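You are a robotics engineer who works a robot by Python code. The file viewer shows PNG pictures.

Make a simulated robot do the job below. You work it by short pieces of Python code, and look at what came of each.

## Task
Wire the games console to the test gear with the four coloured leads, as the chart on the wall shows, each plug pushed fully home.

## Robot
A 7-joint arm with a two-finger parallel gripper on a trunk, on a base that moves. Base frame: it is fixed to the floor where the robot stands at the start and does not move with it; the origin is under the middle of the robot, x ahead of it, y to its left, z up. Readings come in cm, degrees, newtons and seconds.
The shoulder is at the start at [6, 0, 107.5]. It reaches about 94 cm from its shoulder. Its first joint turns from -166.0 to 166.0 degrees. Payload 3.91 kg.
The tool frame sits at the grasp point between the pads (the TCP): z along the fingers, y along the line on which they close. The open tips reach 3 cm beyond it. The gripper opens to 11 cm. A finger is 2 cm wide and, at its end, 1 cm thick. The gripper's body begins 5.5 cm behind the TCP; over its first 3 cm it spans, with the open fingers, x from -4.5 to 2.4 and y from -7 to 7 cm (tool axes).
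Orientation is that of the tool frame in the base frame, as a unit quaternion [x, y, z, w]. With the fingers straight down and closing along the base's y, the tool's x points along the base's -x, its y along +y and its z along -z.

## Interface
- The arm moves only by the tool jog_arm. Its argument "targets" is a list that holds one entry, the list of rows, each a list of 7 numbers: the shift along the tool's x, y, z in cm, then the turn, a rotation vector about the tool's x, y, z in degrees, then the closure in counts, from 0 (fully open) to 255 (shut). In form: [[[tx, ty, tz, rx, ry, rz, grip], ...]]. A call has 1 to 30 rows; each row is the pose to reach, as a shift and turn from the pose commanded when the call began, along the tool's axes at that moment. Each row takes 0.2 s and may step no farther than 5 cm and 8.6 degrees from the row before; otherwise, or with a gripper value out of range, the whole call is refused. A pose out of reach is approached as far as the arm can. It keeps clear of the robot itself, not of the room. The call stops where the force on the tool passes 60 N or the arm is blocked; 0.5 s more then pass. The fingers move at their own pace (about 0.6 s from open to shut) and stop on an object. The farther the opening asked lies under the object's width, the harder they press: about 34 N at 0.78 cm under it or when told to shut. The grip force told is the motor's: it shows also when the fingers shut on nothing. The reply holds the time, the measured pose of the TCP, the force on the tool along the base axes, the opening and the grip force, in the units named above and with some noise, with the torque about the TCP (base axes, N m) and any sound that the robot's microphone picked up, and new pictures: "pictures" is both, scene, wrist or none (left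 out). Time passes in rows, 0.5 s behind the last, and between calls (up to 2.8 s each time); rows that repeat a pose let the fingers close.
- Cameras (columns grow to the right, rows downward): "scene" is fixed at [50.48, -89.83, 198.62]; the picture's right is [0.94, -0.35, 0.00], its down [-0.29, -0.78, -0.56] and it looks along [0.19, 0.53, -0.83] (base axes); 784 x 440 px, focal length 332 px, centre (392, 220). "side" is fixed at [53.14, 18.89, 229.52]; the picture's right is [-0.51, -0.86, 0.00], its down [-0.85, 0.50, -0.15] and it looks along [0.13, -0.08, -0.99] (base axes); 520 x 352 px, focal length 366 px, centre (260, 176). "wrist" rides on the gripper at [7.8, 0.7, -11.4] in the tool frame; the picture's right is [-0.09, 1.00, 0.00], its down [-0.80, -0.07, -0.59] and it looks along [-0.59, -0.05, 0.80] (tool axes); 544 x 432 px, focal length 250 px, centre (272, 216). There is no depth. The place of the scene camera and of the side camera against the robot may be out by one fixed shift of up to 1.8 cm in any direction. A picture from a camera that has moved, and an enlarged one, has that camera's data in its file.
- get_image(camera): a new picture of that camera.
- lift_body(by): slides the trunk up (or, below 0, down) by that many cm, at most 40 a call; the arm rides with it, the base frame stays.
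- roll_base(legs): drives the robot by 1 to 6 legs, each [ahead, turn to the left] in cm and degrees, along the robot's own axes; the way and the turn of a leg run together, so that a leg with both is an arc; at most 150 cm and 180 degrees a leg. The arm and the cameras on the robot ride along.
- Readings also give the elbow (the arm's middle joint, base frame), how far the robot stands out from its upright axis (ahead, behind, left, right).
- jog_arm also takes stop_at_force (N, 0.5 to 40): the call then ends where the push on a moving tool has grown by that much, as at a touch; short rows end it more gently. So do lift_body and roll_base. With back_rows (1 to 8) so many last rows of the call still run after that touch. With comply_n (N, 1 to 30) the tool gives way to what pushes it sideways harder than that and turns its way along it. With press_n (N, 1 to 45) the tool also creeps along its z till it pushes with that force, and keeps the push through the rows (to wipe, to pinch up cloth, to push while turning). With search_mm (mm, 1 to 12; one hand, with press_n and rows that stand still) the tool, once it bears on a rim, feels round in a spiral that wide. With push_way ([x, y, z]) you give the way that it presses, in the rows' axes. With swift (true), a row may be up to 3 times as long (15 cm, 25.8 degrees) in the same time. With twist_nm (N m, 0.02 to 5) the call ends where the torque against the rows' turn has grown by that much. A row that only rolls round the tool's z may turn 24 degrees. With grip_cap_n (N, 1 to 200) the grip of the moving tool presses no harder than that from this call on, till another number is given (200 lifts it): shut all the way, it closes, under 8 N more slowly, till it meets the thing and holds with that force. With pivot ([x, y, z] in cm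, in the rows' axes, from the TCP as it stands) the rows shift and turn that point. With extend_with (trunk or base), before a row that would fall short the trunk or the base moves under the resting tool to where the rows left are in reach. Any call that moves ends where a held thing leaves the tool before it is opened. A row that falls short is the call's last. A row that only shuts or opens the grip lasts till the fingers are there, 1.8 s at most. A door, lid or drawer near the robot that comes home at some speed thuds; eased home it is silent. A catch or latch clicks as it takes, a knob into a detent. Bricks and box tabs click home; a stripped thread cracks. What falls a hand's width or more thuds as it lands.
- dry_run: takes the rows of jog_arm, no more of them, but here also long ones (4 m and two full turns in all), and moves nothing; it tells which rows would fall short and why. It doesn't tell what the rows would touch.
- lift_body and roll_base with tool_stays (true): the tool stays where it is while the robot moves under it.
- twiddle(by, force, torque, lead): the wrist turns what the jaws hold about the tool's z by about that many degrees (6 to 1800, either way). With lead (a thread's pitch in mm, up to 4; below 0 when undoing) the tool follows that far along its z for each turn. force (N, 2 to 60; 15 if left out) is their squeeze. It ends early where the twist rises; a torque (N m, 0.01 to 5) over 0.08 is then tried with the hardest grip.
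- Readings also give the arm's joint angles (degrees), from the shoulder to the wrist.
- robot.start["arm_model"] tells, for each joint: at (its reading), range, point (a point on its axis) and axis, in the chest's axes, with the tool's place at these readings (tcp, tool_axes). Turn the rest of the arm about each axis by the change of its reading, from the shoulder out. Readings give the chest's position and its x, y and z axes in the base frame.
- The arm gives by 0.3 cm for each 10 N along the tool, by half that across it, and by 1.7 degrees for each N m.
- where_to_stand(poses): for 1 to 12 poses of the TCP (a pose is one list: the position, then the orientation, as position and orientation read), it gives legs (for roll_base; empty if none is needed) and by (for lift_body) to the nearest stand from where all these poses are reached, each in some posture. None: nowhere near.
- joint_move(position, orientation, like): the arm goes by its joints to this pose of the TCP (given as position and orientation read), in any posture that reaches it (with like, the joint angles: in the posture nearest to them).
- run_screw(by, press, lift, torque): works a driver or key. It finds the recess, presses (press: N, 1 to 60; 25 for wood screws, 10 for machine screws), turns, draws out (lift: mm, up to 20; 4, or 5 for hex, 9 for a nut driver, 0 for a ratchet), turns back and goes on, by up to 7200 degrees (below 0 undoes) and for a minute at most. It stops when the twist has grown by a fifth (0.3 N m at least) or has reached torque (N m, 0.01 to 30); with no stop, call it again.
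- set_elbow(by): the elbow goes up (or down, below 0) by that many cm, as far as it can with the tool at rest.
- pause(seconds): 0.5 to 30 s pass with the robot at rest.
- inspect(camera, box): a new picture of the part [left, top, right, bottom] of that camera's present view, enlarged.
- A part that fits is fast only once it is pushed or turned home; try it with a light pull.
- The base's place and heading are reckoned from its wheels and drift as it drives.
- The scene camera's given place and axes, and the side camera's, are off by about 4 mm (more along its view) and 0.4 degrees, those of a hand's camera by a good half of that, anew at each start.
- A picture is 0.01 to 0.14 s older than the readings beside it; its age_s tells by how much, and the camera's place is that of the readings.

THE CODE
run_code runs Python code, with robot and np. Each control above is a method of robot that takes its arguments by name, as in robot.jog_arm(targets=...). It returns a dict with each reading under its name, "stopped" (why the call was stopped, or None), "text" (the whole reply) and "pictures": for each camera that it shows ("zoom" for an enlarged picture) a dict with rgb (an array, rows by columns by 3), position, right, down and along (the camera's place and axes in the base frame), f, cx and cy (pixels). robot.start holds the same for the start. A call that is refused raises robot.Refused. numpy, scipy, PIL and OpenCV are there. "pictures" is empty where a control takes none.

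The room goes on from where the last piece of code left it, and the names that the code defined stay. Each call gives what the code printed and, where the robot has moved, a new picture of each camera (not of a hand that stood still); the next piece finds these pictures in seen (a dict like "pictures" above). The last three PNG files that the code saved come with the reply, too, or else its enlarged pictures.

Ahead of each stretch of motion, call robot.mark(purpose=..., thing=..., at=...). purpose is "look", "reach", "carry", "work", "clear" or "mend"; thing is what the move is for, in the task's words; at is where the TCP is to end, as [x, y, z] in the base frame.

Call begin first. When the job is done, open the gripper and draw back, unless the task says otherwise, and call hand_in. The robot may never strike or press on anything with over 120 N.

Request:
begin()

```text
The code runs in /workdir/runs/start0.
time_s: 0.0
position: [23.29, -38.41, 122.68]
orientation: [0.0, 1.0, -0.001, 0.002]
wrist_force: [-0.1, 0.3, 0.1]
torque: [-0.03, -0.02, 0.01]
gripper_width: 11.0
grip_force: 0.1
joint angles: [-53.8, -47.2, -71.8, 94.4, -45.2, 100.1, -20.3]
elbow: [-7.21, -24.08, 133.97]
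trunk travel left (down, up): [-52.0, 9.0]
robot x, y, heading: [0.09, -0.21, -0.0]
stands out: [28.3, 25.1, 25.8, 45.4]
chest position: [-0.35, -0.03, 107.5]
chest axes: [[1.0, 0.0, 0.004], [0.0, 1.0, 0.0001], [-0.004, -0.0001, 1.0]]
at 0 s; pictures: scene, wrist, side
```

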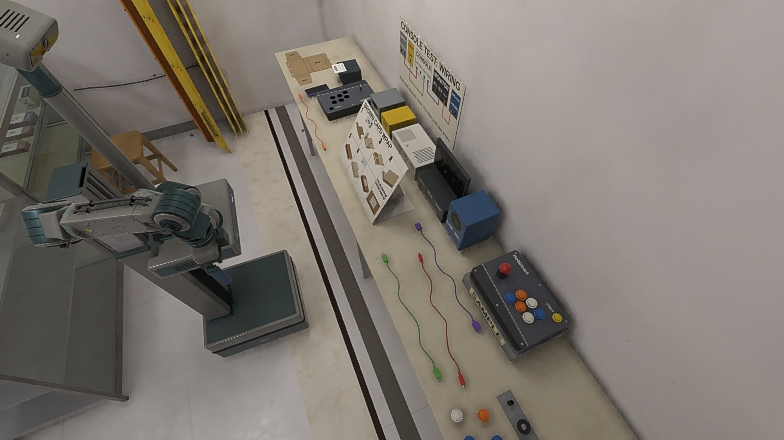

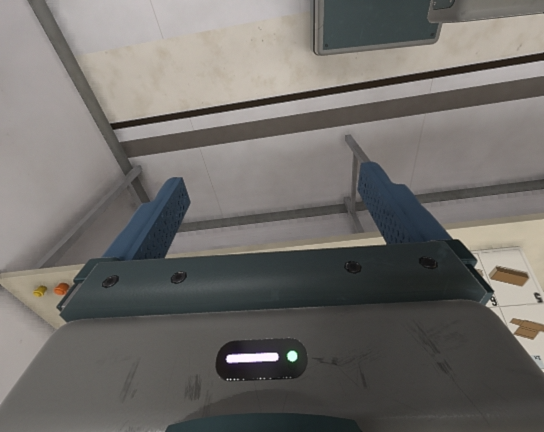

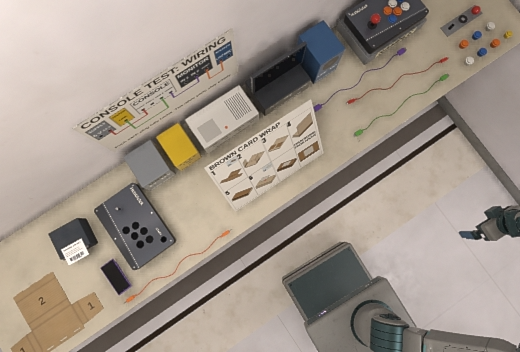

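```python
from PIL import Image
import json
print(robot.start.keys())
print(robot.start['arm_model'])
for k,v in robot.start['pictures'].items():
    print(k,{a:b for a,b in v.items() if a!='rgb'})
r=robot.inspect(camera='side',box=[70,20,250,150])
z1=r['pictures']['zoom']
print({a:b for a,b in z1.items() if a!='rgb'}, z1['rgb'].shape)
r=robot.inspect(camera='scene',box=[385,15,485,155])
z2=r['pictures']['zoom']
r=robot.inspect(camera='scene',box=[330,80,520,260])
z3=r['pictures']['zoom']
```

```text
dict_keys(['stopped', 'text', 'time_s', 'position', 'orientation', 'wrist_force', 'torque', 'gripper_width', 'grip_force', 'joint angles', 'elbow', 'trunk travel left (down, up)', 'robot x, y, heading', 'stands out', 'chest position', 'chest axes', 'pictures', 'arm_model'])
{'at': [-53.77, -47.17, -71.82, 94.45, -45.18, 100.13, -20.34], 'range': [[-164.0, 164.0], [-84.0, 118.0], [-147.0, 147.0], [2.0, 147.0], [-164.0, 164.0], [-115.0, 115.0], [-172.0, 172.0]], 'point': [[6.36, 0.01, -16.09], [6.43, 0.01, -0.09], [1.52, -6.73, 7.68], [-6.57, -23.94, 26.66], [2.41, -30.13, 31.22], [24.39, -38.3, 35.3], [24.35, -38.32, 28.3]], 'axis': [[-0.004, -0.0001, -1.0], [-0.8066, 0.591, 0.0032], [-0.4307, -0.5915, 0.6816], [0.1329, 0.7055, 0.6962], [0.9234, -0.3434, 0.1717], [0.3491, 0.9371, -0.0037], [-0.0053, -0.002, -1.0]], 'slides': [False, False, False, False, False, False, False], 'tcp': [24.28, -38.34, 14.81], 'tool_axes': [[-1.0, 0.0016, 0.0053], [0.0016, 1.0, -0.002], [-0.0053, -0.002, -1.0]]}
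scene {'position': array([ 50.48, -89.83, 198.62]), 'right': array([ 0.9383, -0.3457,  0.    ]), 'down': array([-0.2856, -0.7751, -0.5637]), 'along': array([ 0.1949,  0.5289, -0.826 ]), 'f': 331.8, 'cx': 392.0, 'cy': 220.0, 'age_s': 0.126}
wrist {'position': array([ 15.47, -37.64, 134.09]), 'right': array([ 0.0898,  0.996 , -0.0019]), 'down': array([ 0.7994, -0.0709,  0.5965]), 'along': array([ 0.594 , -0.0551, -0.8025]), 'f': 250.0, 'cx': 272.0, 'cy': 216.0, 'age_s': 0.105}
side {'position': array([ 53.14,  18.89, 229.52]), 'right': array([-0.5087, -0.861 ,  0.    ]), 'down': array([-0.8507,  0.5026, -0.1536]), 'along': array([ 0.1322, -0.0781, -0.9881]), 'f': 365.5, 'cx': 260.0, 'cy': 176.0, 'age_s': 0.118}
{'position': array([ 53.14,  18.89, 229.52]), 'right': array([-0.5087, -0.861 ,  0.    ]), 'down': array([-0.8507,  0.5026, -0.1536]), 'along': array([ 0.1322, -0.0781, -0.9881]), 'f': 989.5, 'cx': 530.8, 'cy': 422.4, 'age_s': 0.118} (352, 520, 3)
at 0 s; pictures: 002_zoom.png, 003_zoom.png, 004_zoom.png
```

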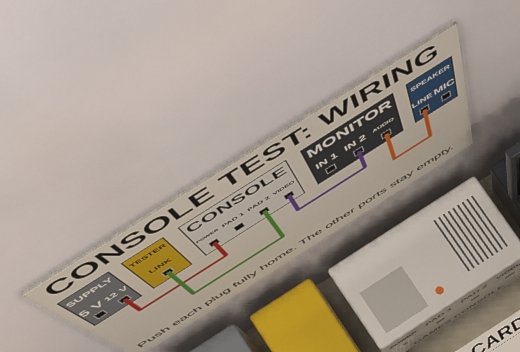

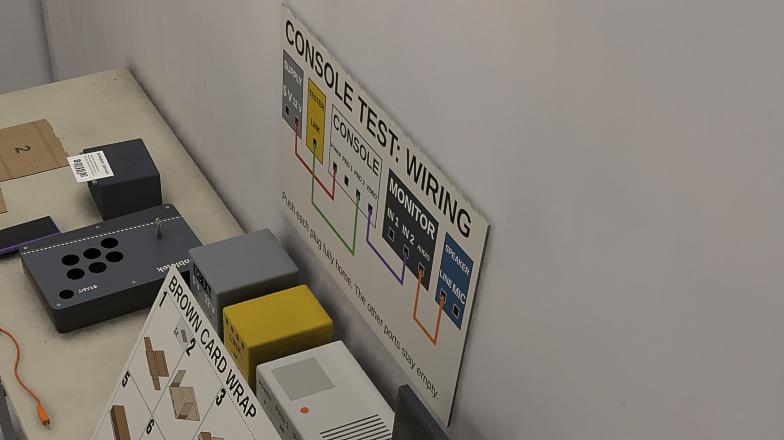

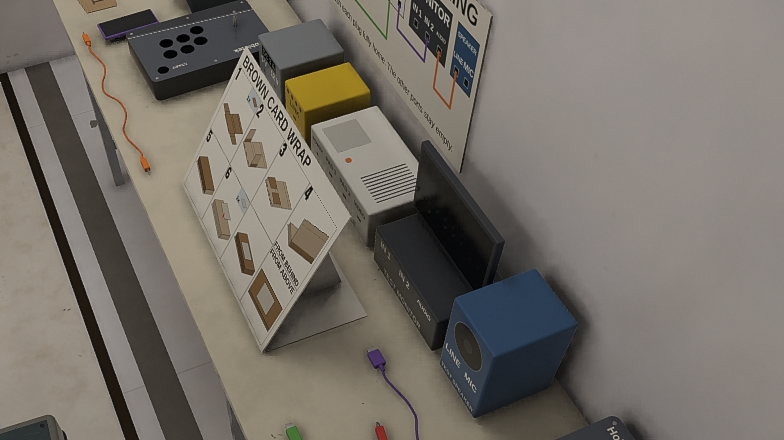

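```python
def zoom(cam,box,name=None,scale=1):
    z=robot.inspect(camera=cam,box=box)['pictures']['zoom']
    if name:
        im=Image.fromarray(z['rgb'])
        if scale!=1: im=im.resize((int(im.width*scale),int(im.height*scale)),Image.LANCZOS)
        im.save(name)
    return z
za=zoom('side',[75,75,165,140],'a.png',2)
zb=zoom('side',[155,30,245,100],'b.png',2)
zc=zoom('side',[180,70,350,220],'c.png',2)
```

```text
at 0 s; pictures: a.png, b.png, c.png
```

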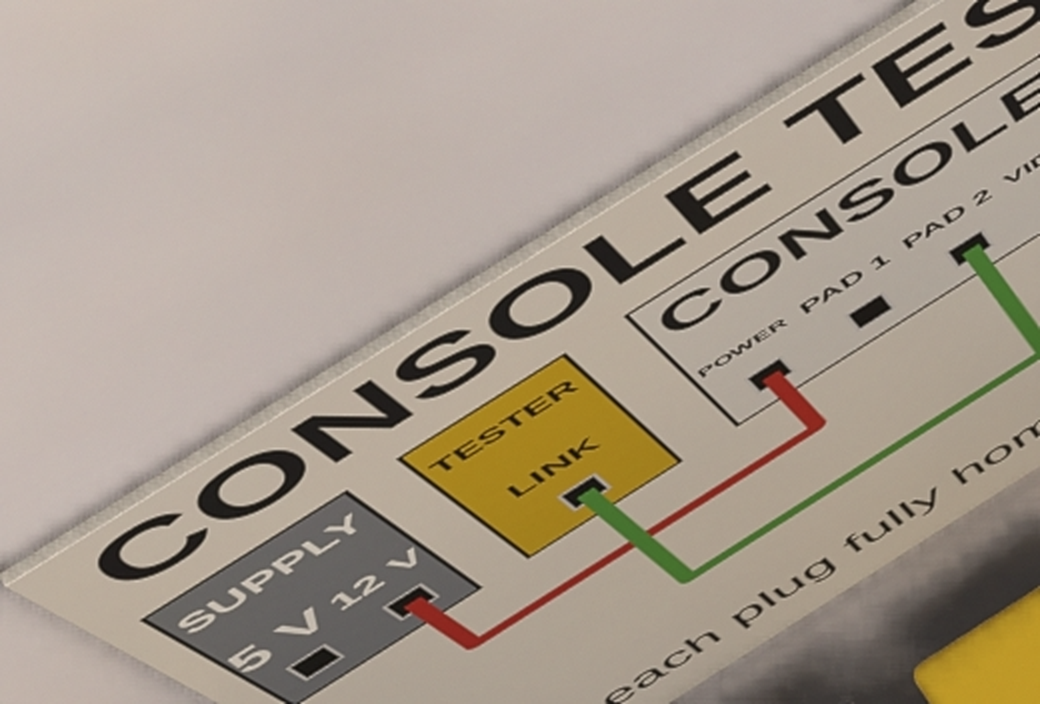

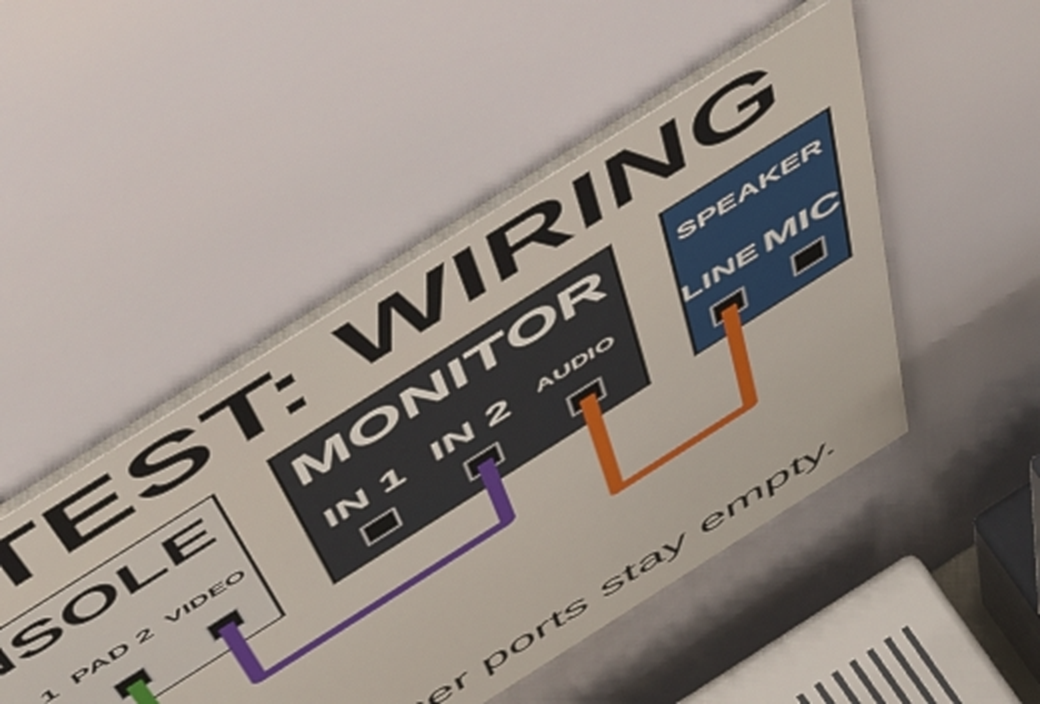

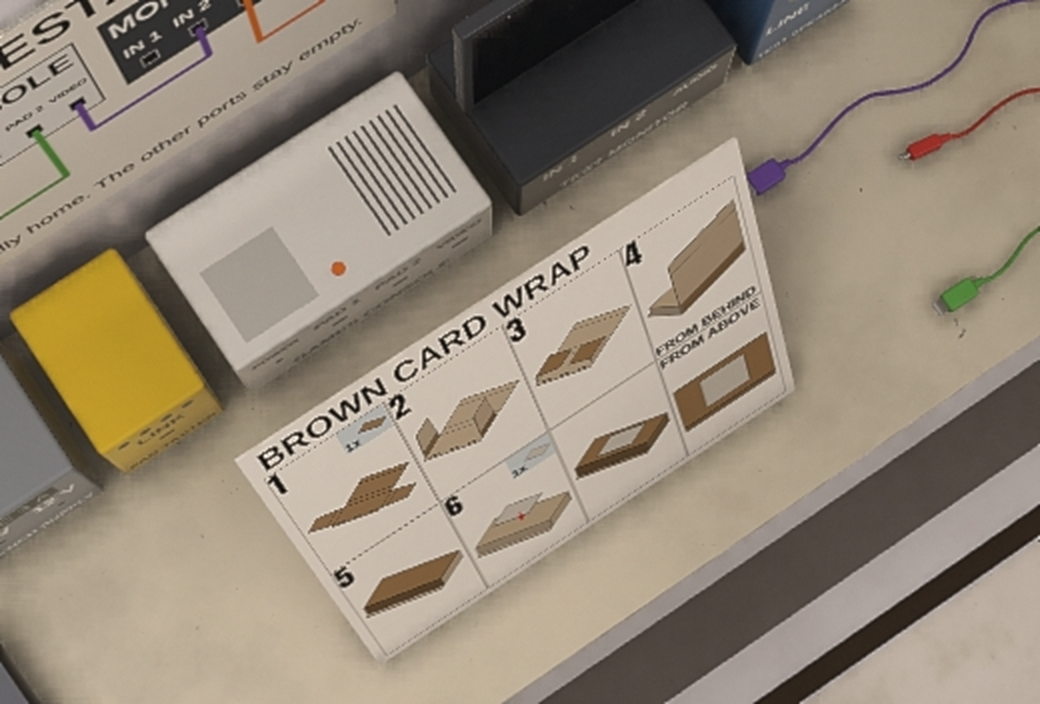

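```python
zd=zoom('scene',[360,210,510,400],'a.png',1.5)
ze=zoom('side',[300,30,470,150],'b.png',2)
zf=zoom('scene',[345,150,475,235],'c.png',1.5)
```

```text
at 0 s; pictures: a.png, b.png, c.png
```

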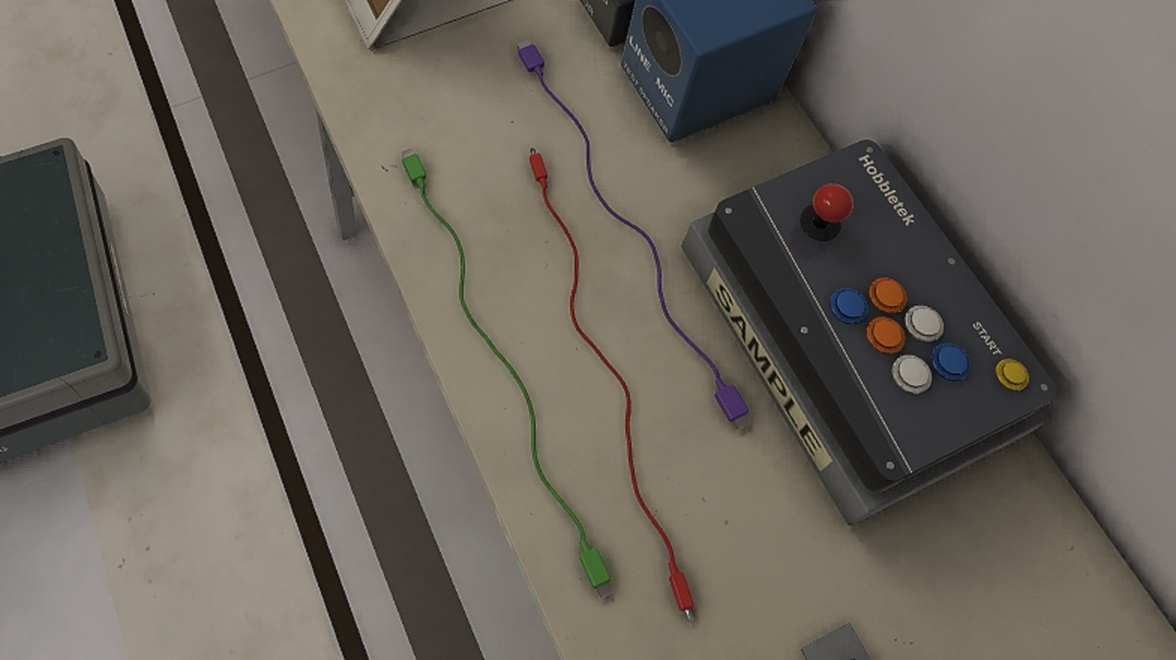

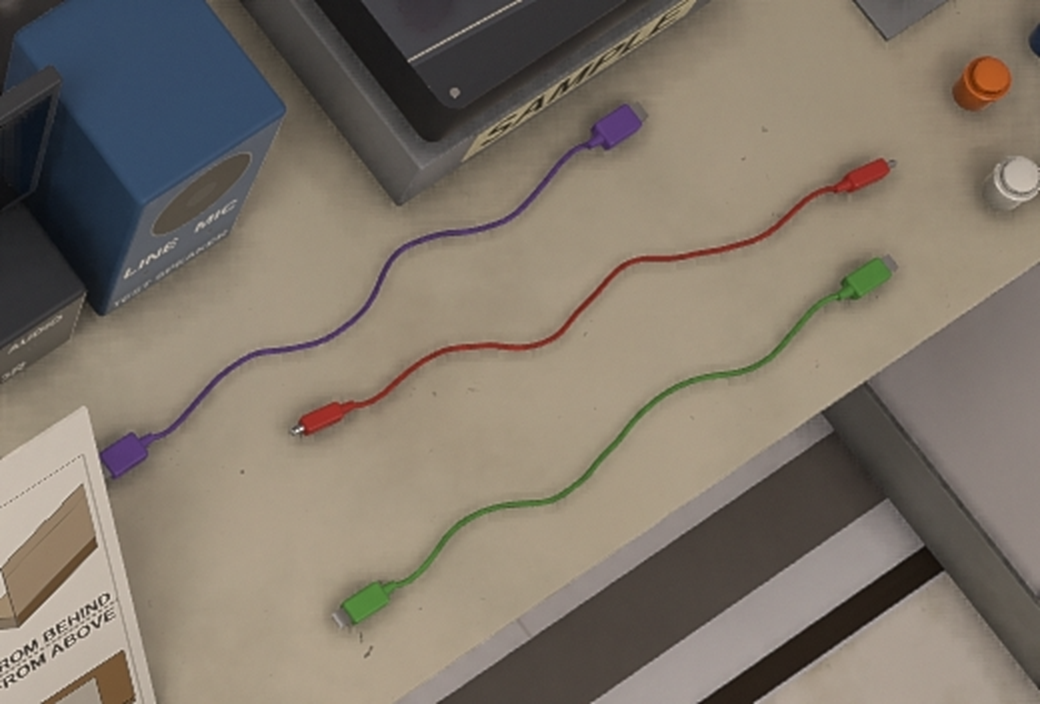

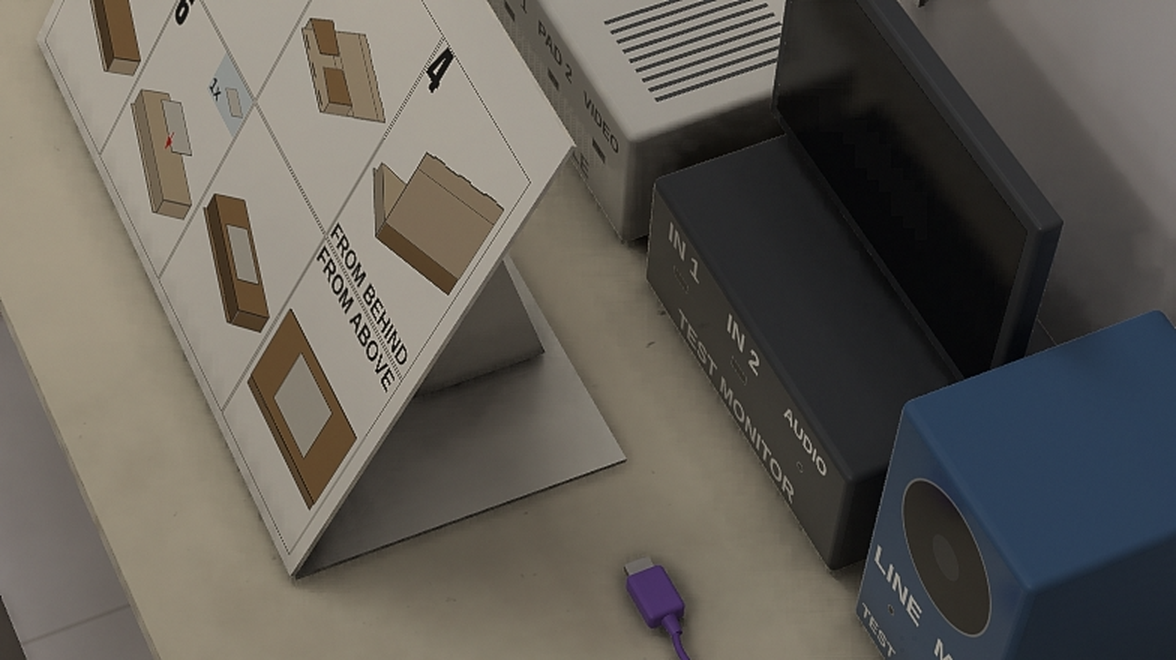

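```python
def ray(z,u,v,s=1):
    # pixel in image scaled by s
    u=u/s; v=v/s
    d=z['along']+z['right']*(u-z['cx'])/z['f']+z['down']*(v-z['cy'])/z['f']
    return np.array(z['position'],float), d/np.linalg.norm(d)
def tri(*rays):
    A=np.zeros((3,3));b=np.zeros(3)
    for o,d in rays:
        M=np.eye(3)-np.outer(d,d);A+=M;b+=M@o
    p=np.linalg.solve(A,b)
    res=[np.linalg.norm((np.eye(3)-np.outer(d,d))@(p-o)) for o,d in rays]
    return p,res
def onz(r,h):
    o,d=r; return o+d*(h-o[2])/d[2]
def proj(z,p,s=1):
    q=np.array(p,float)-z['position']
    a=q@z['along']
    return np.array([z['cx']+z['f']*(q@z['right'])/a, z['cy']+z['f']*(q@z['down'])/a])*s
np.set_printoptions(precision=2,suppress=True,linewidth=150)
pts={
'purpleA':((zd,531,58,1.5),(ze,124,455,2)),
'purpleB':((zd,732,402,1.5),(ze,616,126,2)),
'redA':((zd,538,167,1.5),(ze,322,418,2)),
'redB':((zd,681,590,1.5),(ze,866,174,2)),
'greenA':((zd,414,168,1.5),(ze,365,602,2)),
'greenB':((zd,595,568,1.5),(ze,866,277,2)),
'card top R':((zf,573,148,1.5),(zc,736,138,2)),
'card bot R':((zf,294,577,1.5),(zc,795,390,2)),
'card bot L':((zf,39,38,1.5),(zc,381,660,2)),
'card top L':((z3,247,46,1),(zc,235,460,2)),
'mon front top L':((zf,656,182,1.5),(zc,518,180,2)),
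'mon front bot R':((zf,835,571,1.5),(zc,727,84,2)),
'mon front top R':((zf,850,482,1.5),(zc,736,48,2)),
'spk top FL':((zf,905,403,1.5),(ze,138,200,2)),
'spk top FR':((zf,1028,590,1.5),(ze,285,110,2)),
'console button':((z3,348,160,1),(zc,338,268,2)),
'console top FR':((zf,634,143,1.5),(zc,491,200,2)),
'VIDEO':((zf,599,151,1.5),(zc,460,242,2)),
'PAD2':((zf,553,79,1.5),(zc,398,287,2)),
}
for k,(a,b) in pts.items():
    p,res=tri(ray(*a),ray(*b)); print(k,p,np.array(res))
zg=zoom('side',[110,215,250,315],'a.png',2)
zh=zoom('scene',[280,75,370,160],'b.png',1.5)
zi=zoom('side',[115,105,235,200],'c.png',2)
```

```text
purpleA [ 84.6  -26.27  88.99] [0.47 0.47]
purpleB [ 87.39 -68.67  89.05] [0.42 0.42]
redA [ 79.92 -39.35  89.  ] [0.46 0.46]
redB [ 75.48 -81.54  89.2 ] [0.38 0.38]
greenA [ 67.5  -34.82  88.89] [0.44 0.44]
greenB [ 69.28 -77.35  88.92] [0.38 0.38]
card top R [ 82.47 -17.82 114.2 ] [0.43 0.43]
card bot R [ 67.72 -18.54  88.52] [0.6 0.6]
card bot L [65.61 22.72 89.2 ] [0.46 0.46]
card top L [ 80.35  23.77 114.61] [0.56 0.56]
mon front top L [92.72 -6.39 96.38] [0.27 0.27]
mon front bot R [ 93.7  -27.91  88.65] [0.71 0.71]
mon front top R [ 93.71 -27.66  96.2 ] [0.6 0.6]
spk top FL [ 94.17 -30.29 105.71] [0.31 0.31]
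spk top FR [ 94.62 -41.28 105.7 ] [0.37 0.37]
console button [93.72  9.84 97.14] [0.47 0.47]
console top FR [92.45 -3.63 96.64] [0.41 0.41]
VIDEO [91.89 -0.25 92.77] [0.52 0.52]
PAD2 [91.45  6.03 92.45] [0.7 0.7]
at 0 s; pictures: a.png, b.png, c.png
```

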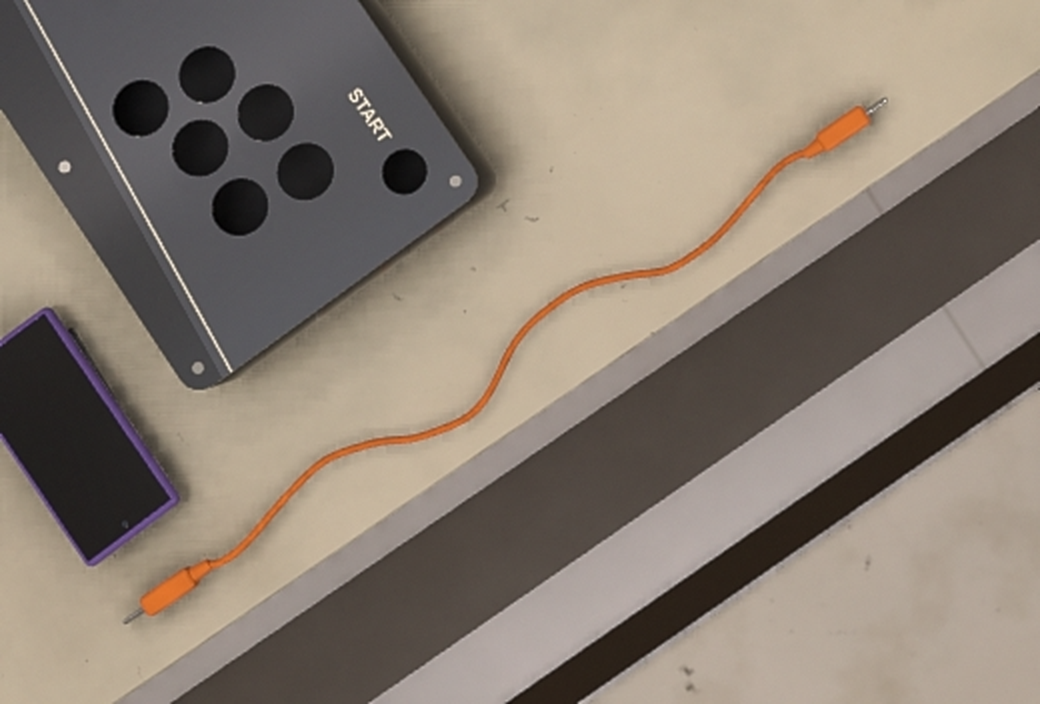

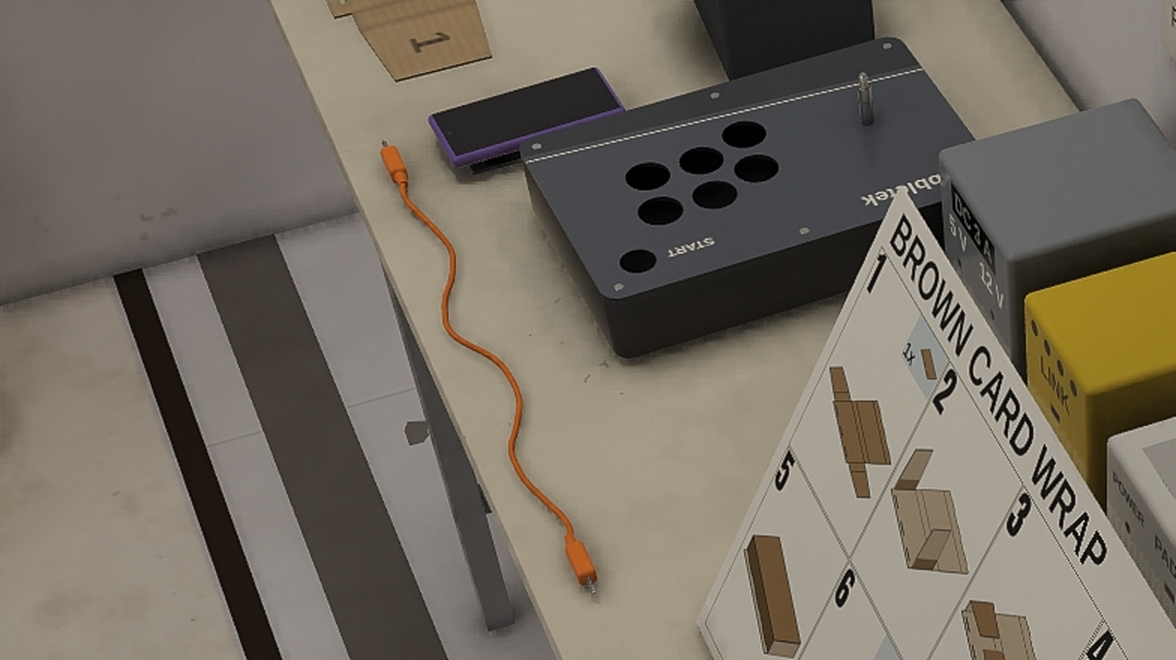

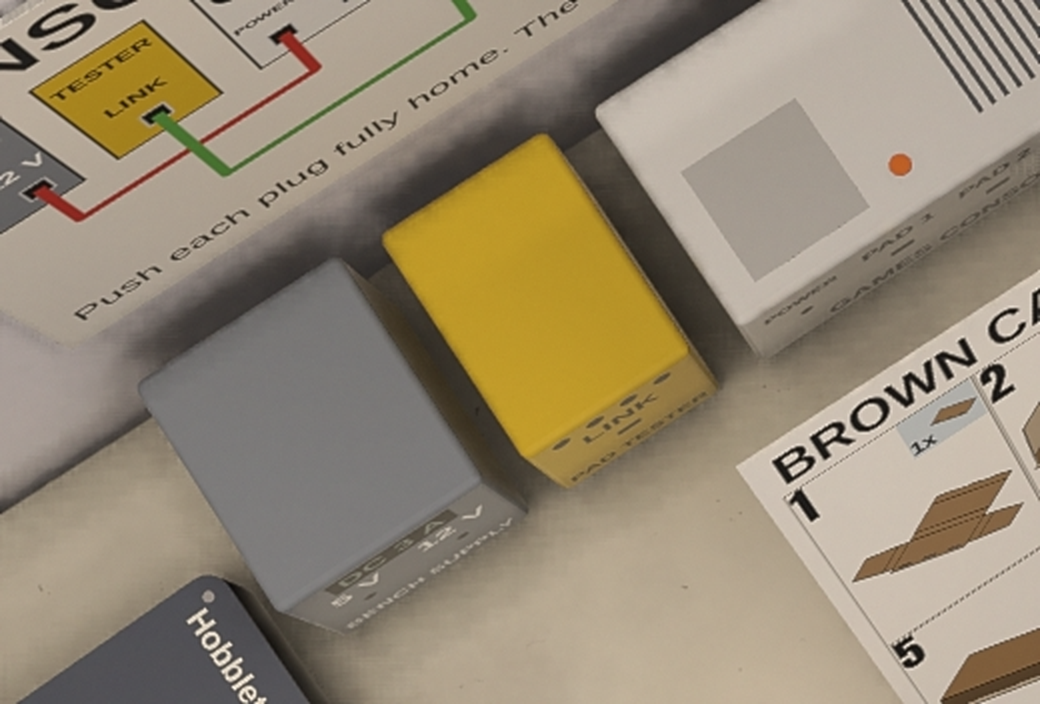

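```python
pts={
'orangeA':((zh,580,561,1.5),(zg,842,129,2)),
'orangeB':((zh,393,162,1.5),(zg,168,592,2)),
'supply top FL':((zh,941,152,1.5),(zi,282,612,2)),
'supply top FR':((zh,1012,262,1.5),(zi,480,480,2)),
'supply top BL':((zh,1135,99,1.5),(zi,139,385,2)),
'tester top FL':((zh,1026,296,1.5),(zi,528,457,2)),
'tester top FR':((zh,1090,392,1.5),(zi,688,352,2)),
'console top FL':((zh,1108,438,1.5),(zi,742,322,2)),
'12V':((zh,992,314,1.5),(zi,463,536,2)),
'5V':((zh,960,262,1.5),(zi,372,596,2)),
'LINK':((zh,1055,414,1.5),(zi,630,427,2)),
'POWER':((zh,1127,527,1.5),(zi,807,310,2)),
'case screw':((zh,618,287,1.5),(zg,455,181,2)),
'case screw2':((zh,537,146,1.5),(zg,198,368,2)),
}
for k,(a,b) in pts.items():
    p,res=tri(ray(*a),ray(*b)); print(k,p,np.array(res))
for k,a in {'foot BR':(zf,626,460,1.5),'foot FR':(zf,296,577,1.5),'strut bot':(zf,544,351,1.5),'strut fr':(zf,414,394,1.5),'edge1':(zf,0,305,1.5),'edge2':(zf,156,660,1.5),'edge3':(zd,560,660,1.5),'edge4':(zh,268,0,1.5),'wall':(zd,1176,630,1.5),'wall2':(zh,1003,0,1.5),'sample1':(zd,683,248,1.5),'sample2':(zd,850,524,1.5)}.items():
    print(k,onz(ray(*a),88.3))
zj=zoom('scene',[130,170,270,300],'a.png',1.5)
zk=zoom('side',[440,190,520,255],'b.png',2)
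zl=zoom('scene',[365,170,430,230],'c.png',1.5)
```

```text
orangeA [60.11 30.17 89.12] [0.53 0.53]
orangeB [57.26 72.36 89.58] [0.54 0.54]
supply top FL [89.01 46.89 99.27] [0.66 0.66]
supply top FR [89.88 35.59 98.88] [0.59 0.59]
supply top BL [102.41  47.68  99.37] [0.58 0.58]
tester top FL [89.88 33.08 98.21] [0.6 0.6]
tester top FR [90.56 23.72 98.06] [0.62 0.62]
console top FL [90.68 20.69 97.09] [0.51 0.51]
12V [89.36 38.46 93.08] [0.58 0.58]
5V [89.   43.88 93.21] [0.62 0.62]
LINK [90.01 28.4  92.91] [0.57 0.57]
POWER [90.7  17.54 92.93] [0.52 0.52]
case screw [67.81 48.45 93.72] [0.52 0.52]
case screw2 [66.24 64.27 93.92] [0.58 0.58]
foot BR [ 87.21 -17.41  88.3 ]
foot FR [ 68.45 -18.44  88.3 ]
strut bot [85.83 -9.05 88.3 ]
strut fr [78.16 -9.38 88.3 ]
edge1 [58.76  4.38 88.3 ]
edge2 [ 60.27 -20.76  88.3 ]
edge3 [ 64.01 -82.81  88.3 ]
edge4 [53.09 96.76 88.3 ]
wall [114.45 -98.97  88.3 ]
wall2 [104.04  77.99  88.3 ]
sample1 [ 90.92 -52.8   88.3 ]
sample2 [ 92.79 -81.9   88.3 ]
at 0 s; pictures: a.png, b.png, c.png
```

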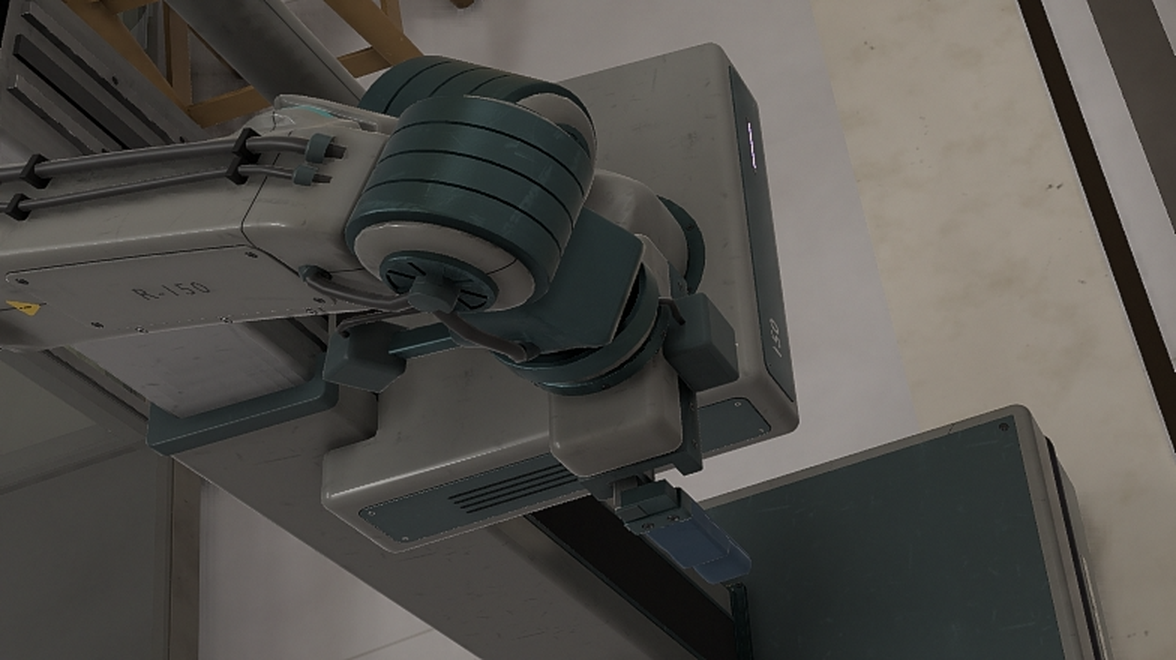

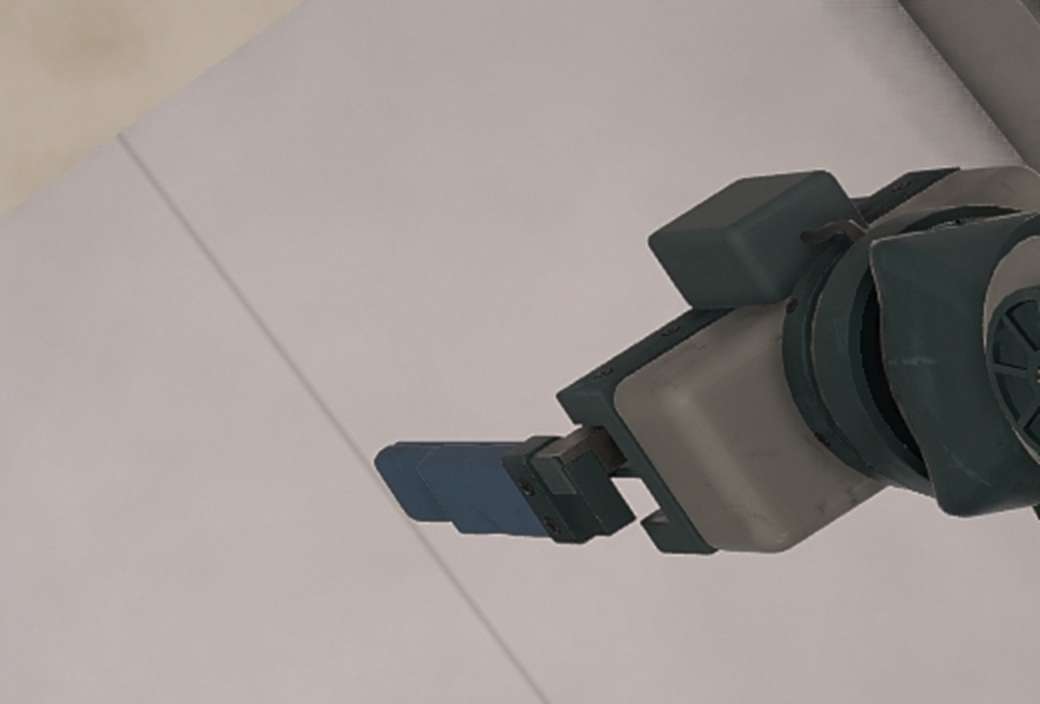

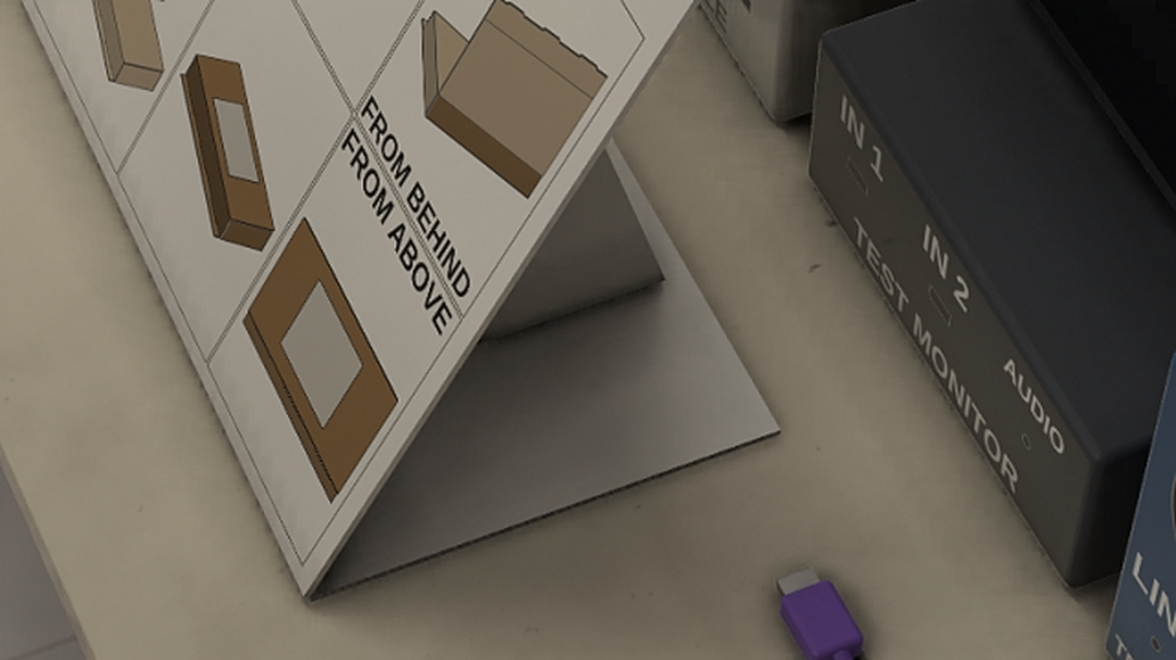

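```python
zm=zoom('scene',[0,100,400,400],'a.png',1.5)
zn=zoom('side',[250,180,520,352],'b.png',2)
zo=zoom('wrist',[0,0,544,432],'c.png',2)
```

```text
at 0 s; pictures: a.png, b.png, c.png
```

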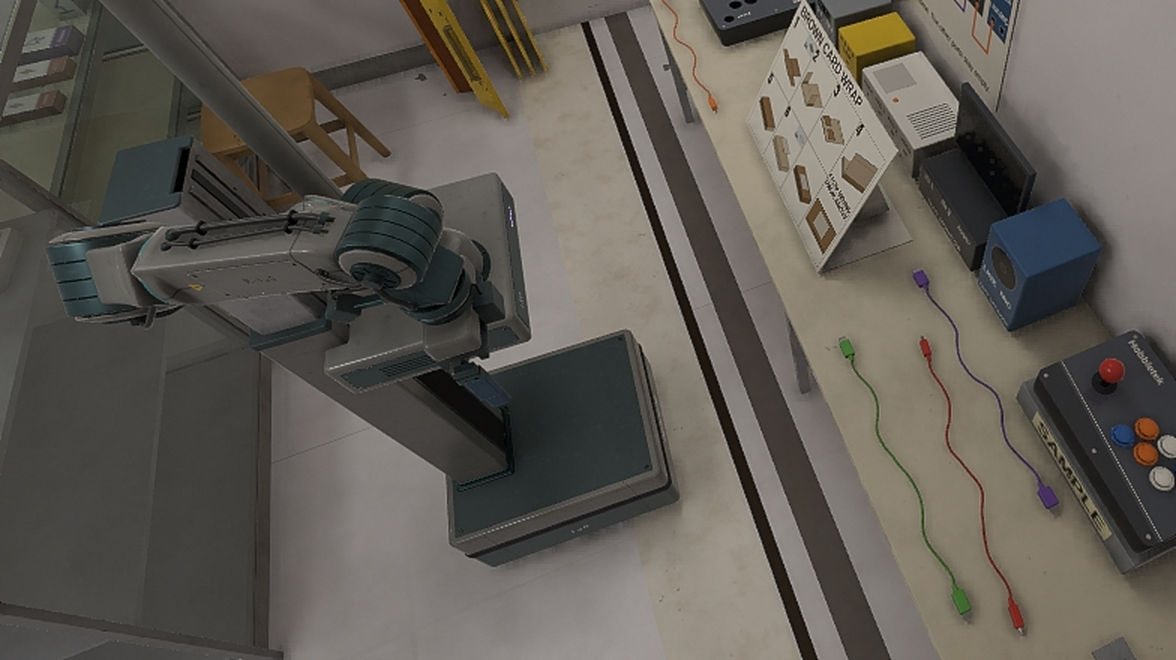

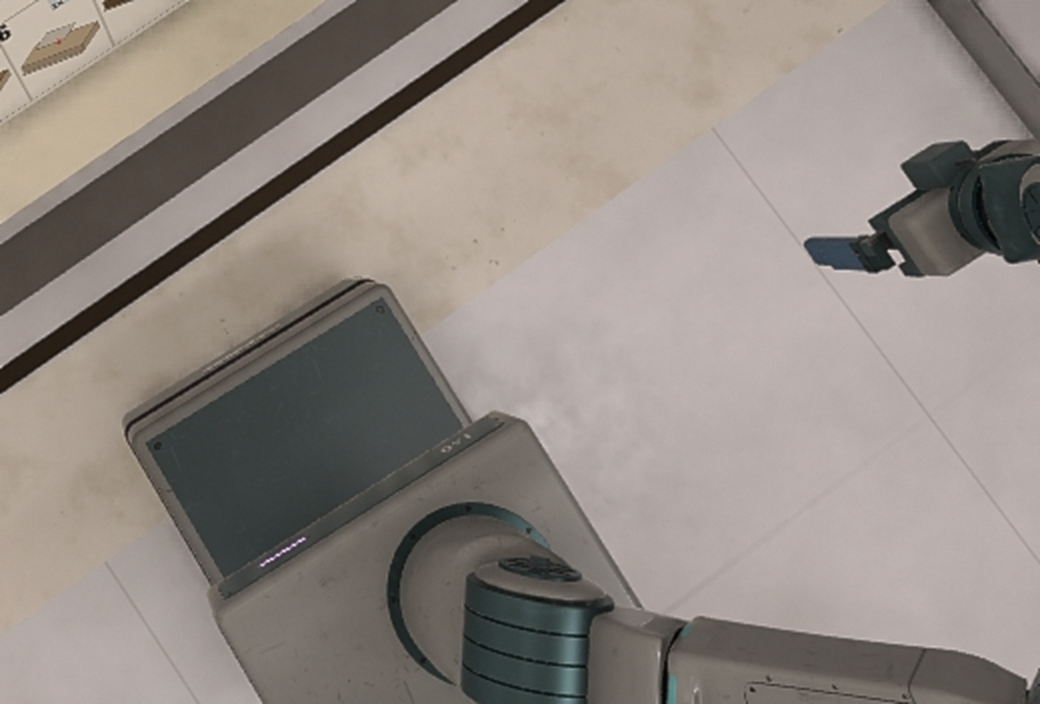

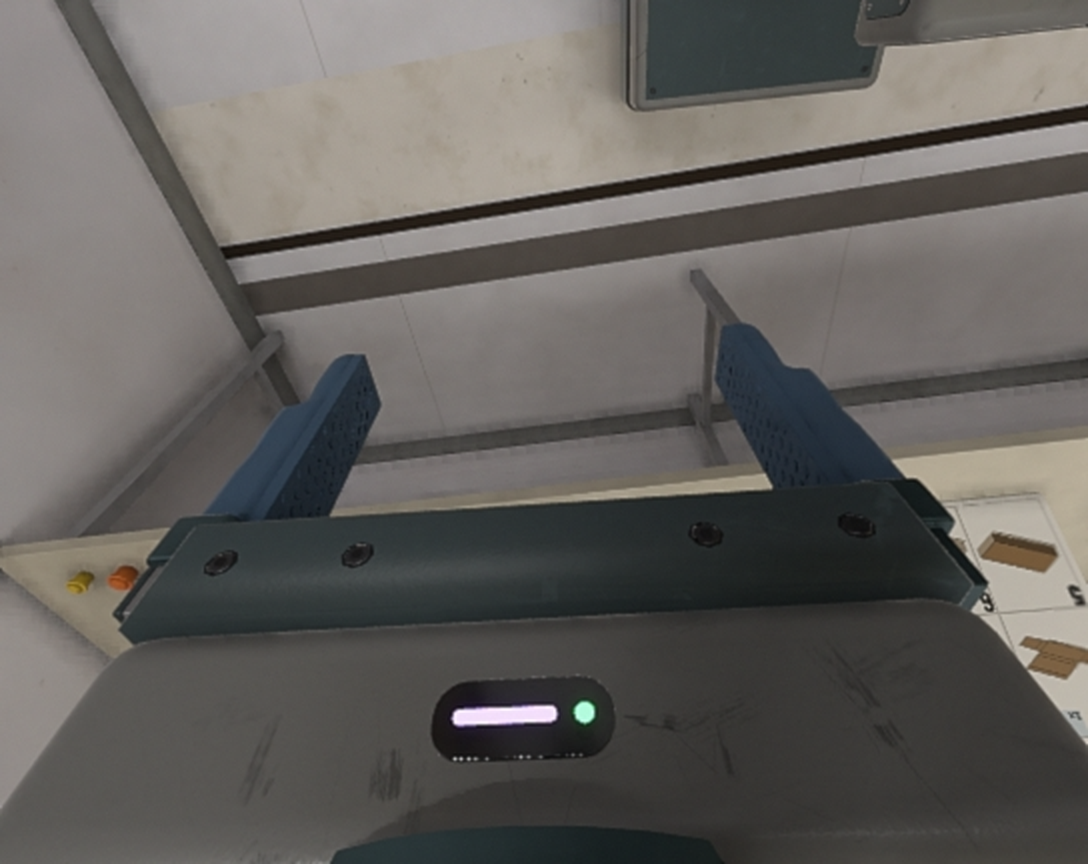

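```python
from scipy.spatial.transform import Rotation as Rot, Slerp
from scipy.interpolate import CubicSpline, PchipInterpolator
import cv2
pts={'chest top FL':((zm,497,174,1.5),(zn,218,612,2)),'base screw L':((zm,619,340,1.5),(zn,157,445,2)),'base screw R':((zm,647,467,1.5),(zn,380,309,2)),
'box corner':((zj,737,380,1.5),(zk,740,180,2)),'rail':((zj,701,469,1.5),(zk,557,396,2)),'tip':((zj,750,570,1.5),(zk,376,460,2))}
for k,(a,b) in pts.items():
    p,res=tri(ray(*a),ray(*b)); print(k,p,np.array(res))
print(proj(zj,[15.47,-37.64,134.09],1.5))
# lead lengths
def plen(z,px,s,h=88.7):
    P=np.array([onz(ray(z,u,v,s),h) for u,v in px]); return np.linalg.norm(np.diff(P,axis=0),axis=1).sum()
print('red',plen(ze,[(343,409),(375,398),(410,370),(445,351),(490,346),(530,346),(555,336),(590,300),(625,265),(650,258),(700,254),(760,237),(810,197),(842,184)],2))
print('green',plen(ze,[(386,591),(415,573),(450,534),(485,511),(520,503),(555,498),(585,474),(630,425),(680,385),(720,374),(760,364),(790,335),(820,303),(846,289)],2))
print('purple',plen(ze,[(143,444),(175,426),(215,382),(255,355),(300,347),(340,332),(372,297),(395,255),(430,237),(480,229),(515,212),(560,165),(596,138)],2))
print('orange',plen(zg,[(192,576),(230,556),(280,503),(325,460),(370,444),(420,436),(470,415),(495,380),(525,325),(575,289),(630,275),(670,268),(715,240),(770,175),(819,144)],2))
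AM=robot.start['arm_model']
def fk(q,chest_p,chest_ax):
    C=np.array(chest_ax).T
    T=np.eye(4);P=[]
    for i in range(7):
        p=np.array(AM['point'][i]);a=np.array(AM['axis'][i]);a/=np.linalg.norm(a)
        P.append(T[:3,:3]@p+T[:3,3])
        R=Rot.from_rotvec(a*np.radians(q[i]-AM['at'][i])).as_matrix()
        M=np.eye(4);M[:3,:3]=R;M[:3,3]=p-R@p
        T=T@M
    P.append(T[:3,:3]@np.array(AM['tcp'])+T[:3,3])
    return np.array(P)@C.T+np.array(chest_p), C@T[:3,:3]@np.array(AM['tool_axes']).T
zp=zoom('scene',[425,362,475,392],'a.png',1.5)
zq=zoom('scene',[375,218,435,268],'b.png',1.5)
zr=zoom('scene',[455,312,500,340],'c.png',1.5)
```

```text
chest top FL [16.46 21.69 92.96] [0.53 0.53]
base screw L [21.64 18.72 28.24] [0.39 0.39]
base screw R [ 21.8  -17.8   28.26] [0.69 0.69]
box corner [ 27.41 -39.09 129.89] [0.38 0.38]
rail [ 22.36 -36.92 120.33] [0.08 0.08]
tip [ 20.41 -36.9  109.  ] [0.12 0.12]
[405.5  388.46]
red 40.55549805159561
green 40.371693725686626
purple 40.75023214350836
orange 41.288772150813514
at 0 s; pictures: a.png, b.png, c.png
```

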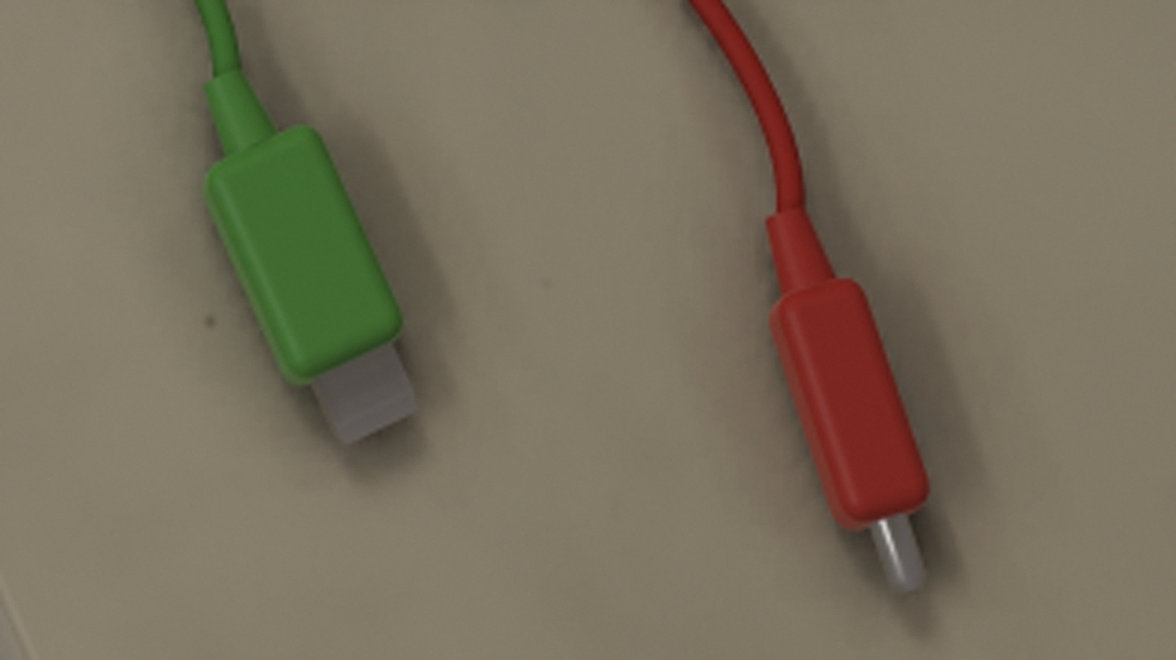

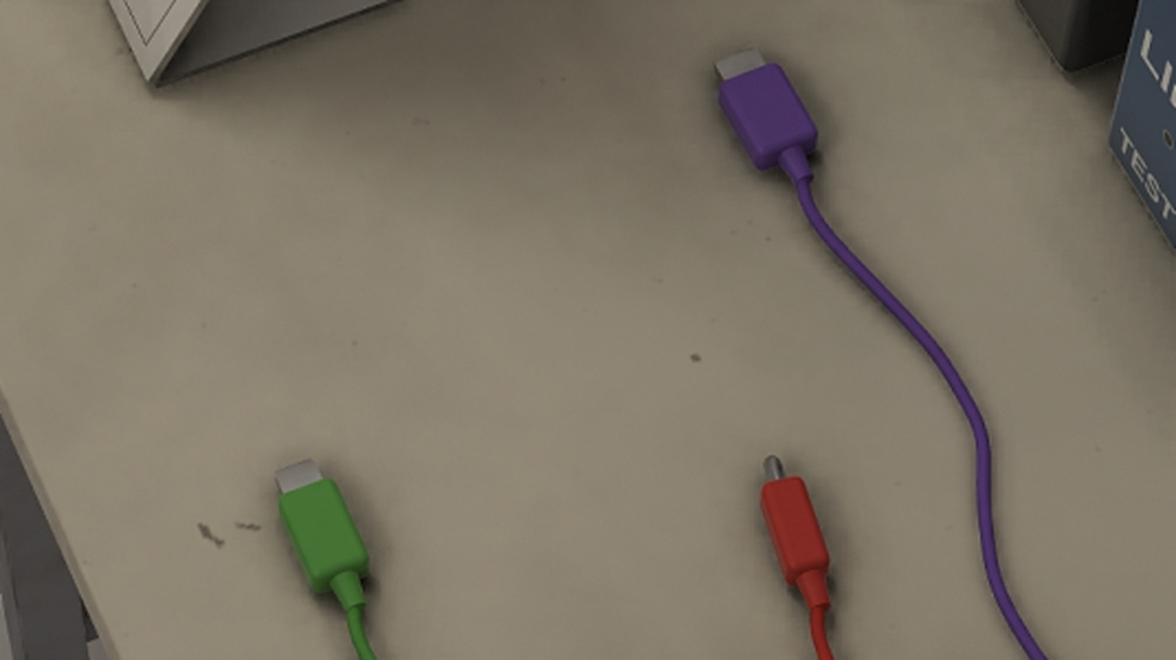

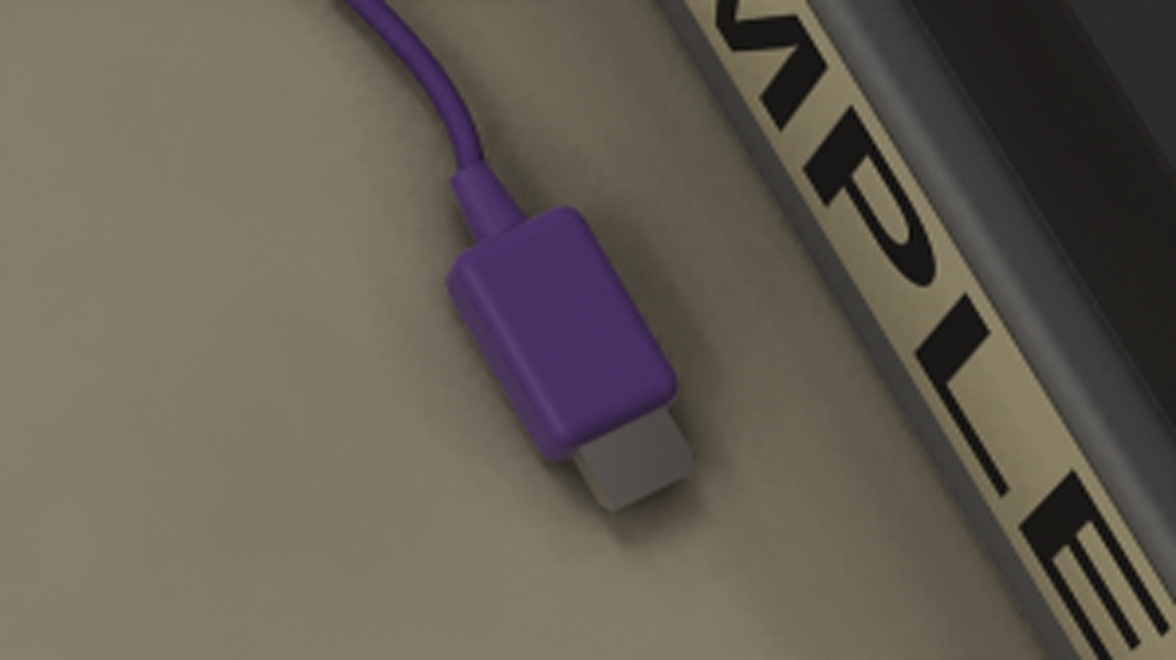

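```python
def show(r):
    print({k:r[k] for k in r if k not in('pictures','text','arm_model','chest axes')})
robot.mark(purpose='reach',thing='the card stand in front of the console',at=[53.3,-38.4,129.7])
r=robot.roll_base(legs=[[30,0]]); print(r['text'])
r=robot.lift_body(by=7); print(r['text'])
last=r
```

```text
time_s: 2.4
position: [53.4, -38.91, 122.38]
orientation: [0.0, 1.0, 0.002, -0.001]
wrist_force: [0.2, -0.1, -0.5]
torque: [0.03, 0.06, 0.03]
gripper_width: 11.0
grip_force: 0.0
joint angles: [-52.9, -47.3, -71.1, 95.0, -45.0, 100.0, -20.4]
elbow: [21.8, -23.42, 134.12]
trunk travel left (down, up): [-52.0, 9.0]
robot x, y, heading: [29.36, 0.04, -0.1]
stands out: [28.9, 25.0, 25.8, 45.9]
chest position: [29.84, -0.6, 107.6]
chest axes: [[1.0, 0.0007, -0.0033], [-0.0007, 1.0, 0.0063], [0.0033, -0.0063, 1.0]]
time_s: 3.9
position: [53.17, -38.57, 129.45]
orientation: [0.001, 1.0, 0.0, 0.001]
wrist_force: [-0.1, 0.0, -0.5]
torque: [0.01, 0.02, 0.01]
gripper_width: 11.0
grip_force: 0.2
joint angles: [-52.5, -47.3, -70.7, 95.4, -45.0, 99.9, -20.1]
elbow: [21.94, -23.67, 141.23]
trunk travel left (down, up): [-59.0, 2.0]
robot x, y, heading: [29.36, 0.04, -0.1]
stands out: [28.6, 25.0, 25.8, 45.6]
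chest position: [29.82, -0.53, 114.8]
chest axes: [[1.0, 0.0007, -0.0019], [-0.0007, 1.0, 0.0047], [0.0019, -0.0047, 1.0]]
at 4 s; pictures: scene, wrist, side
```

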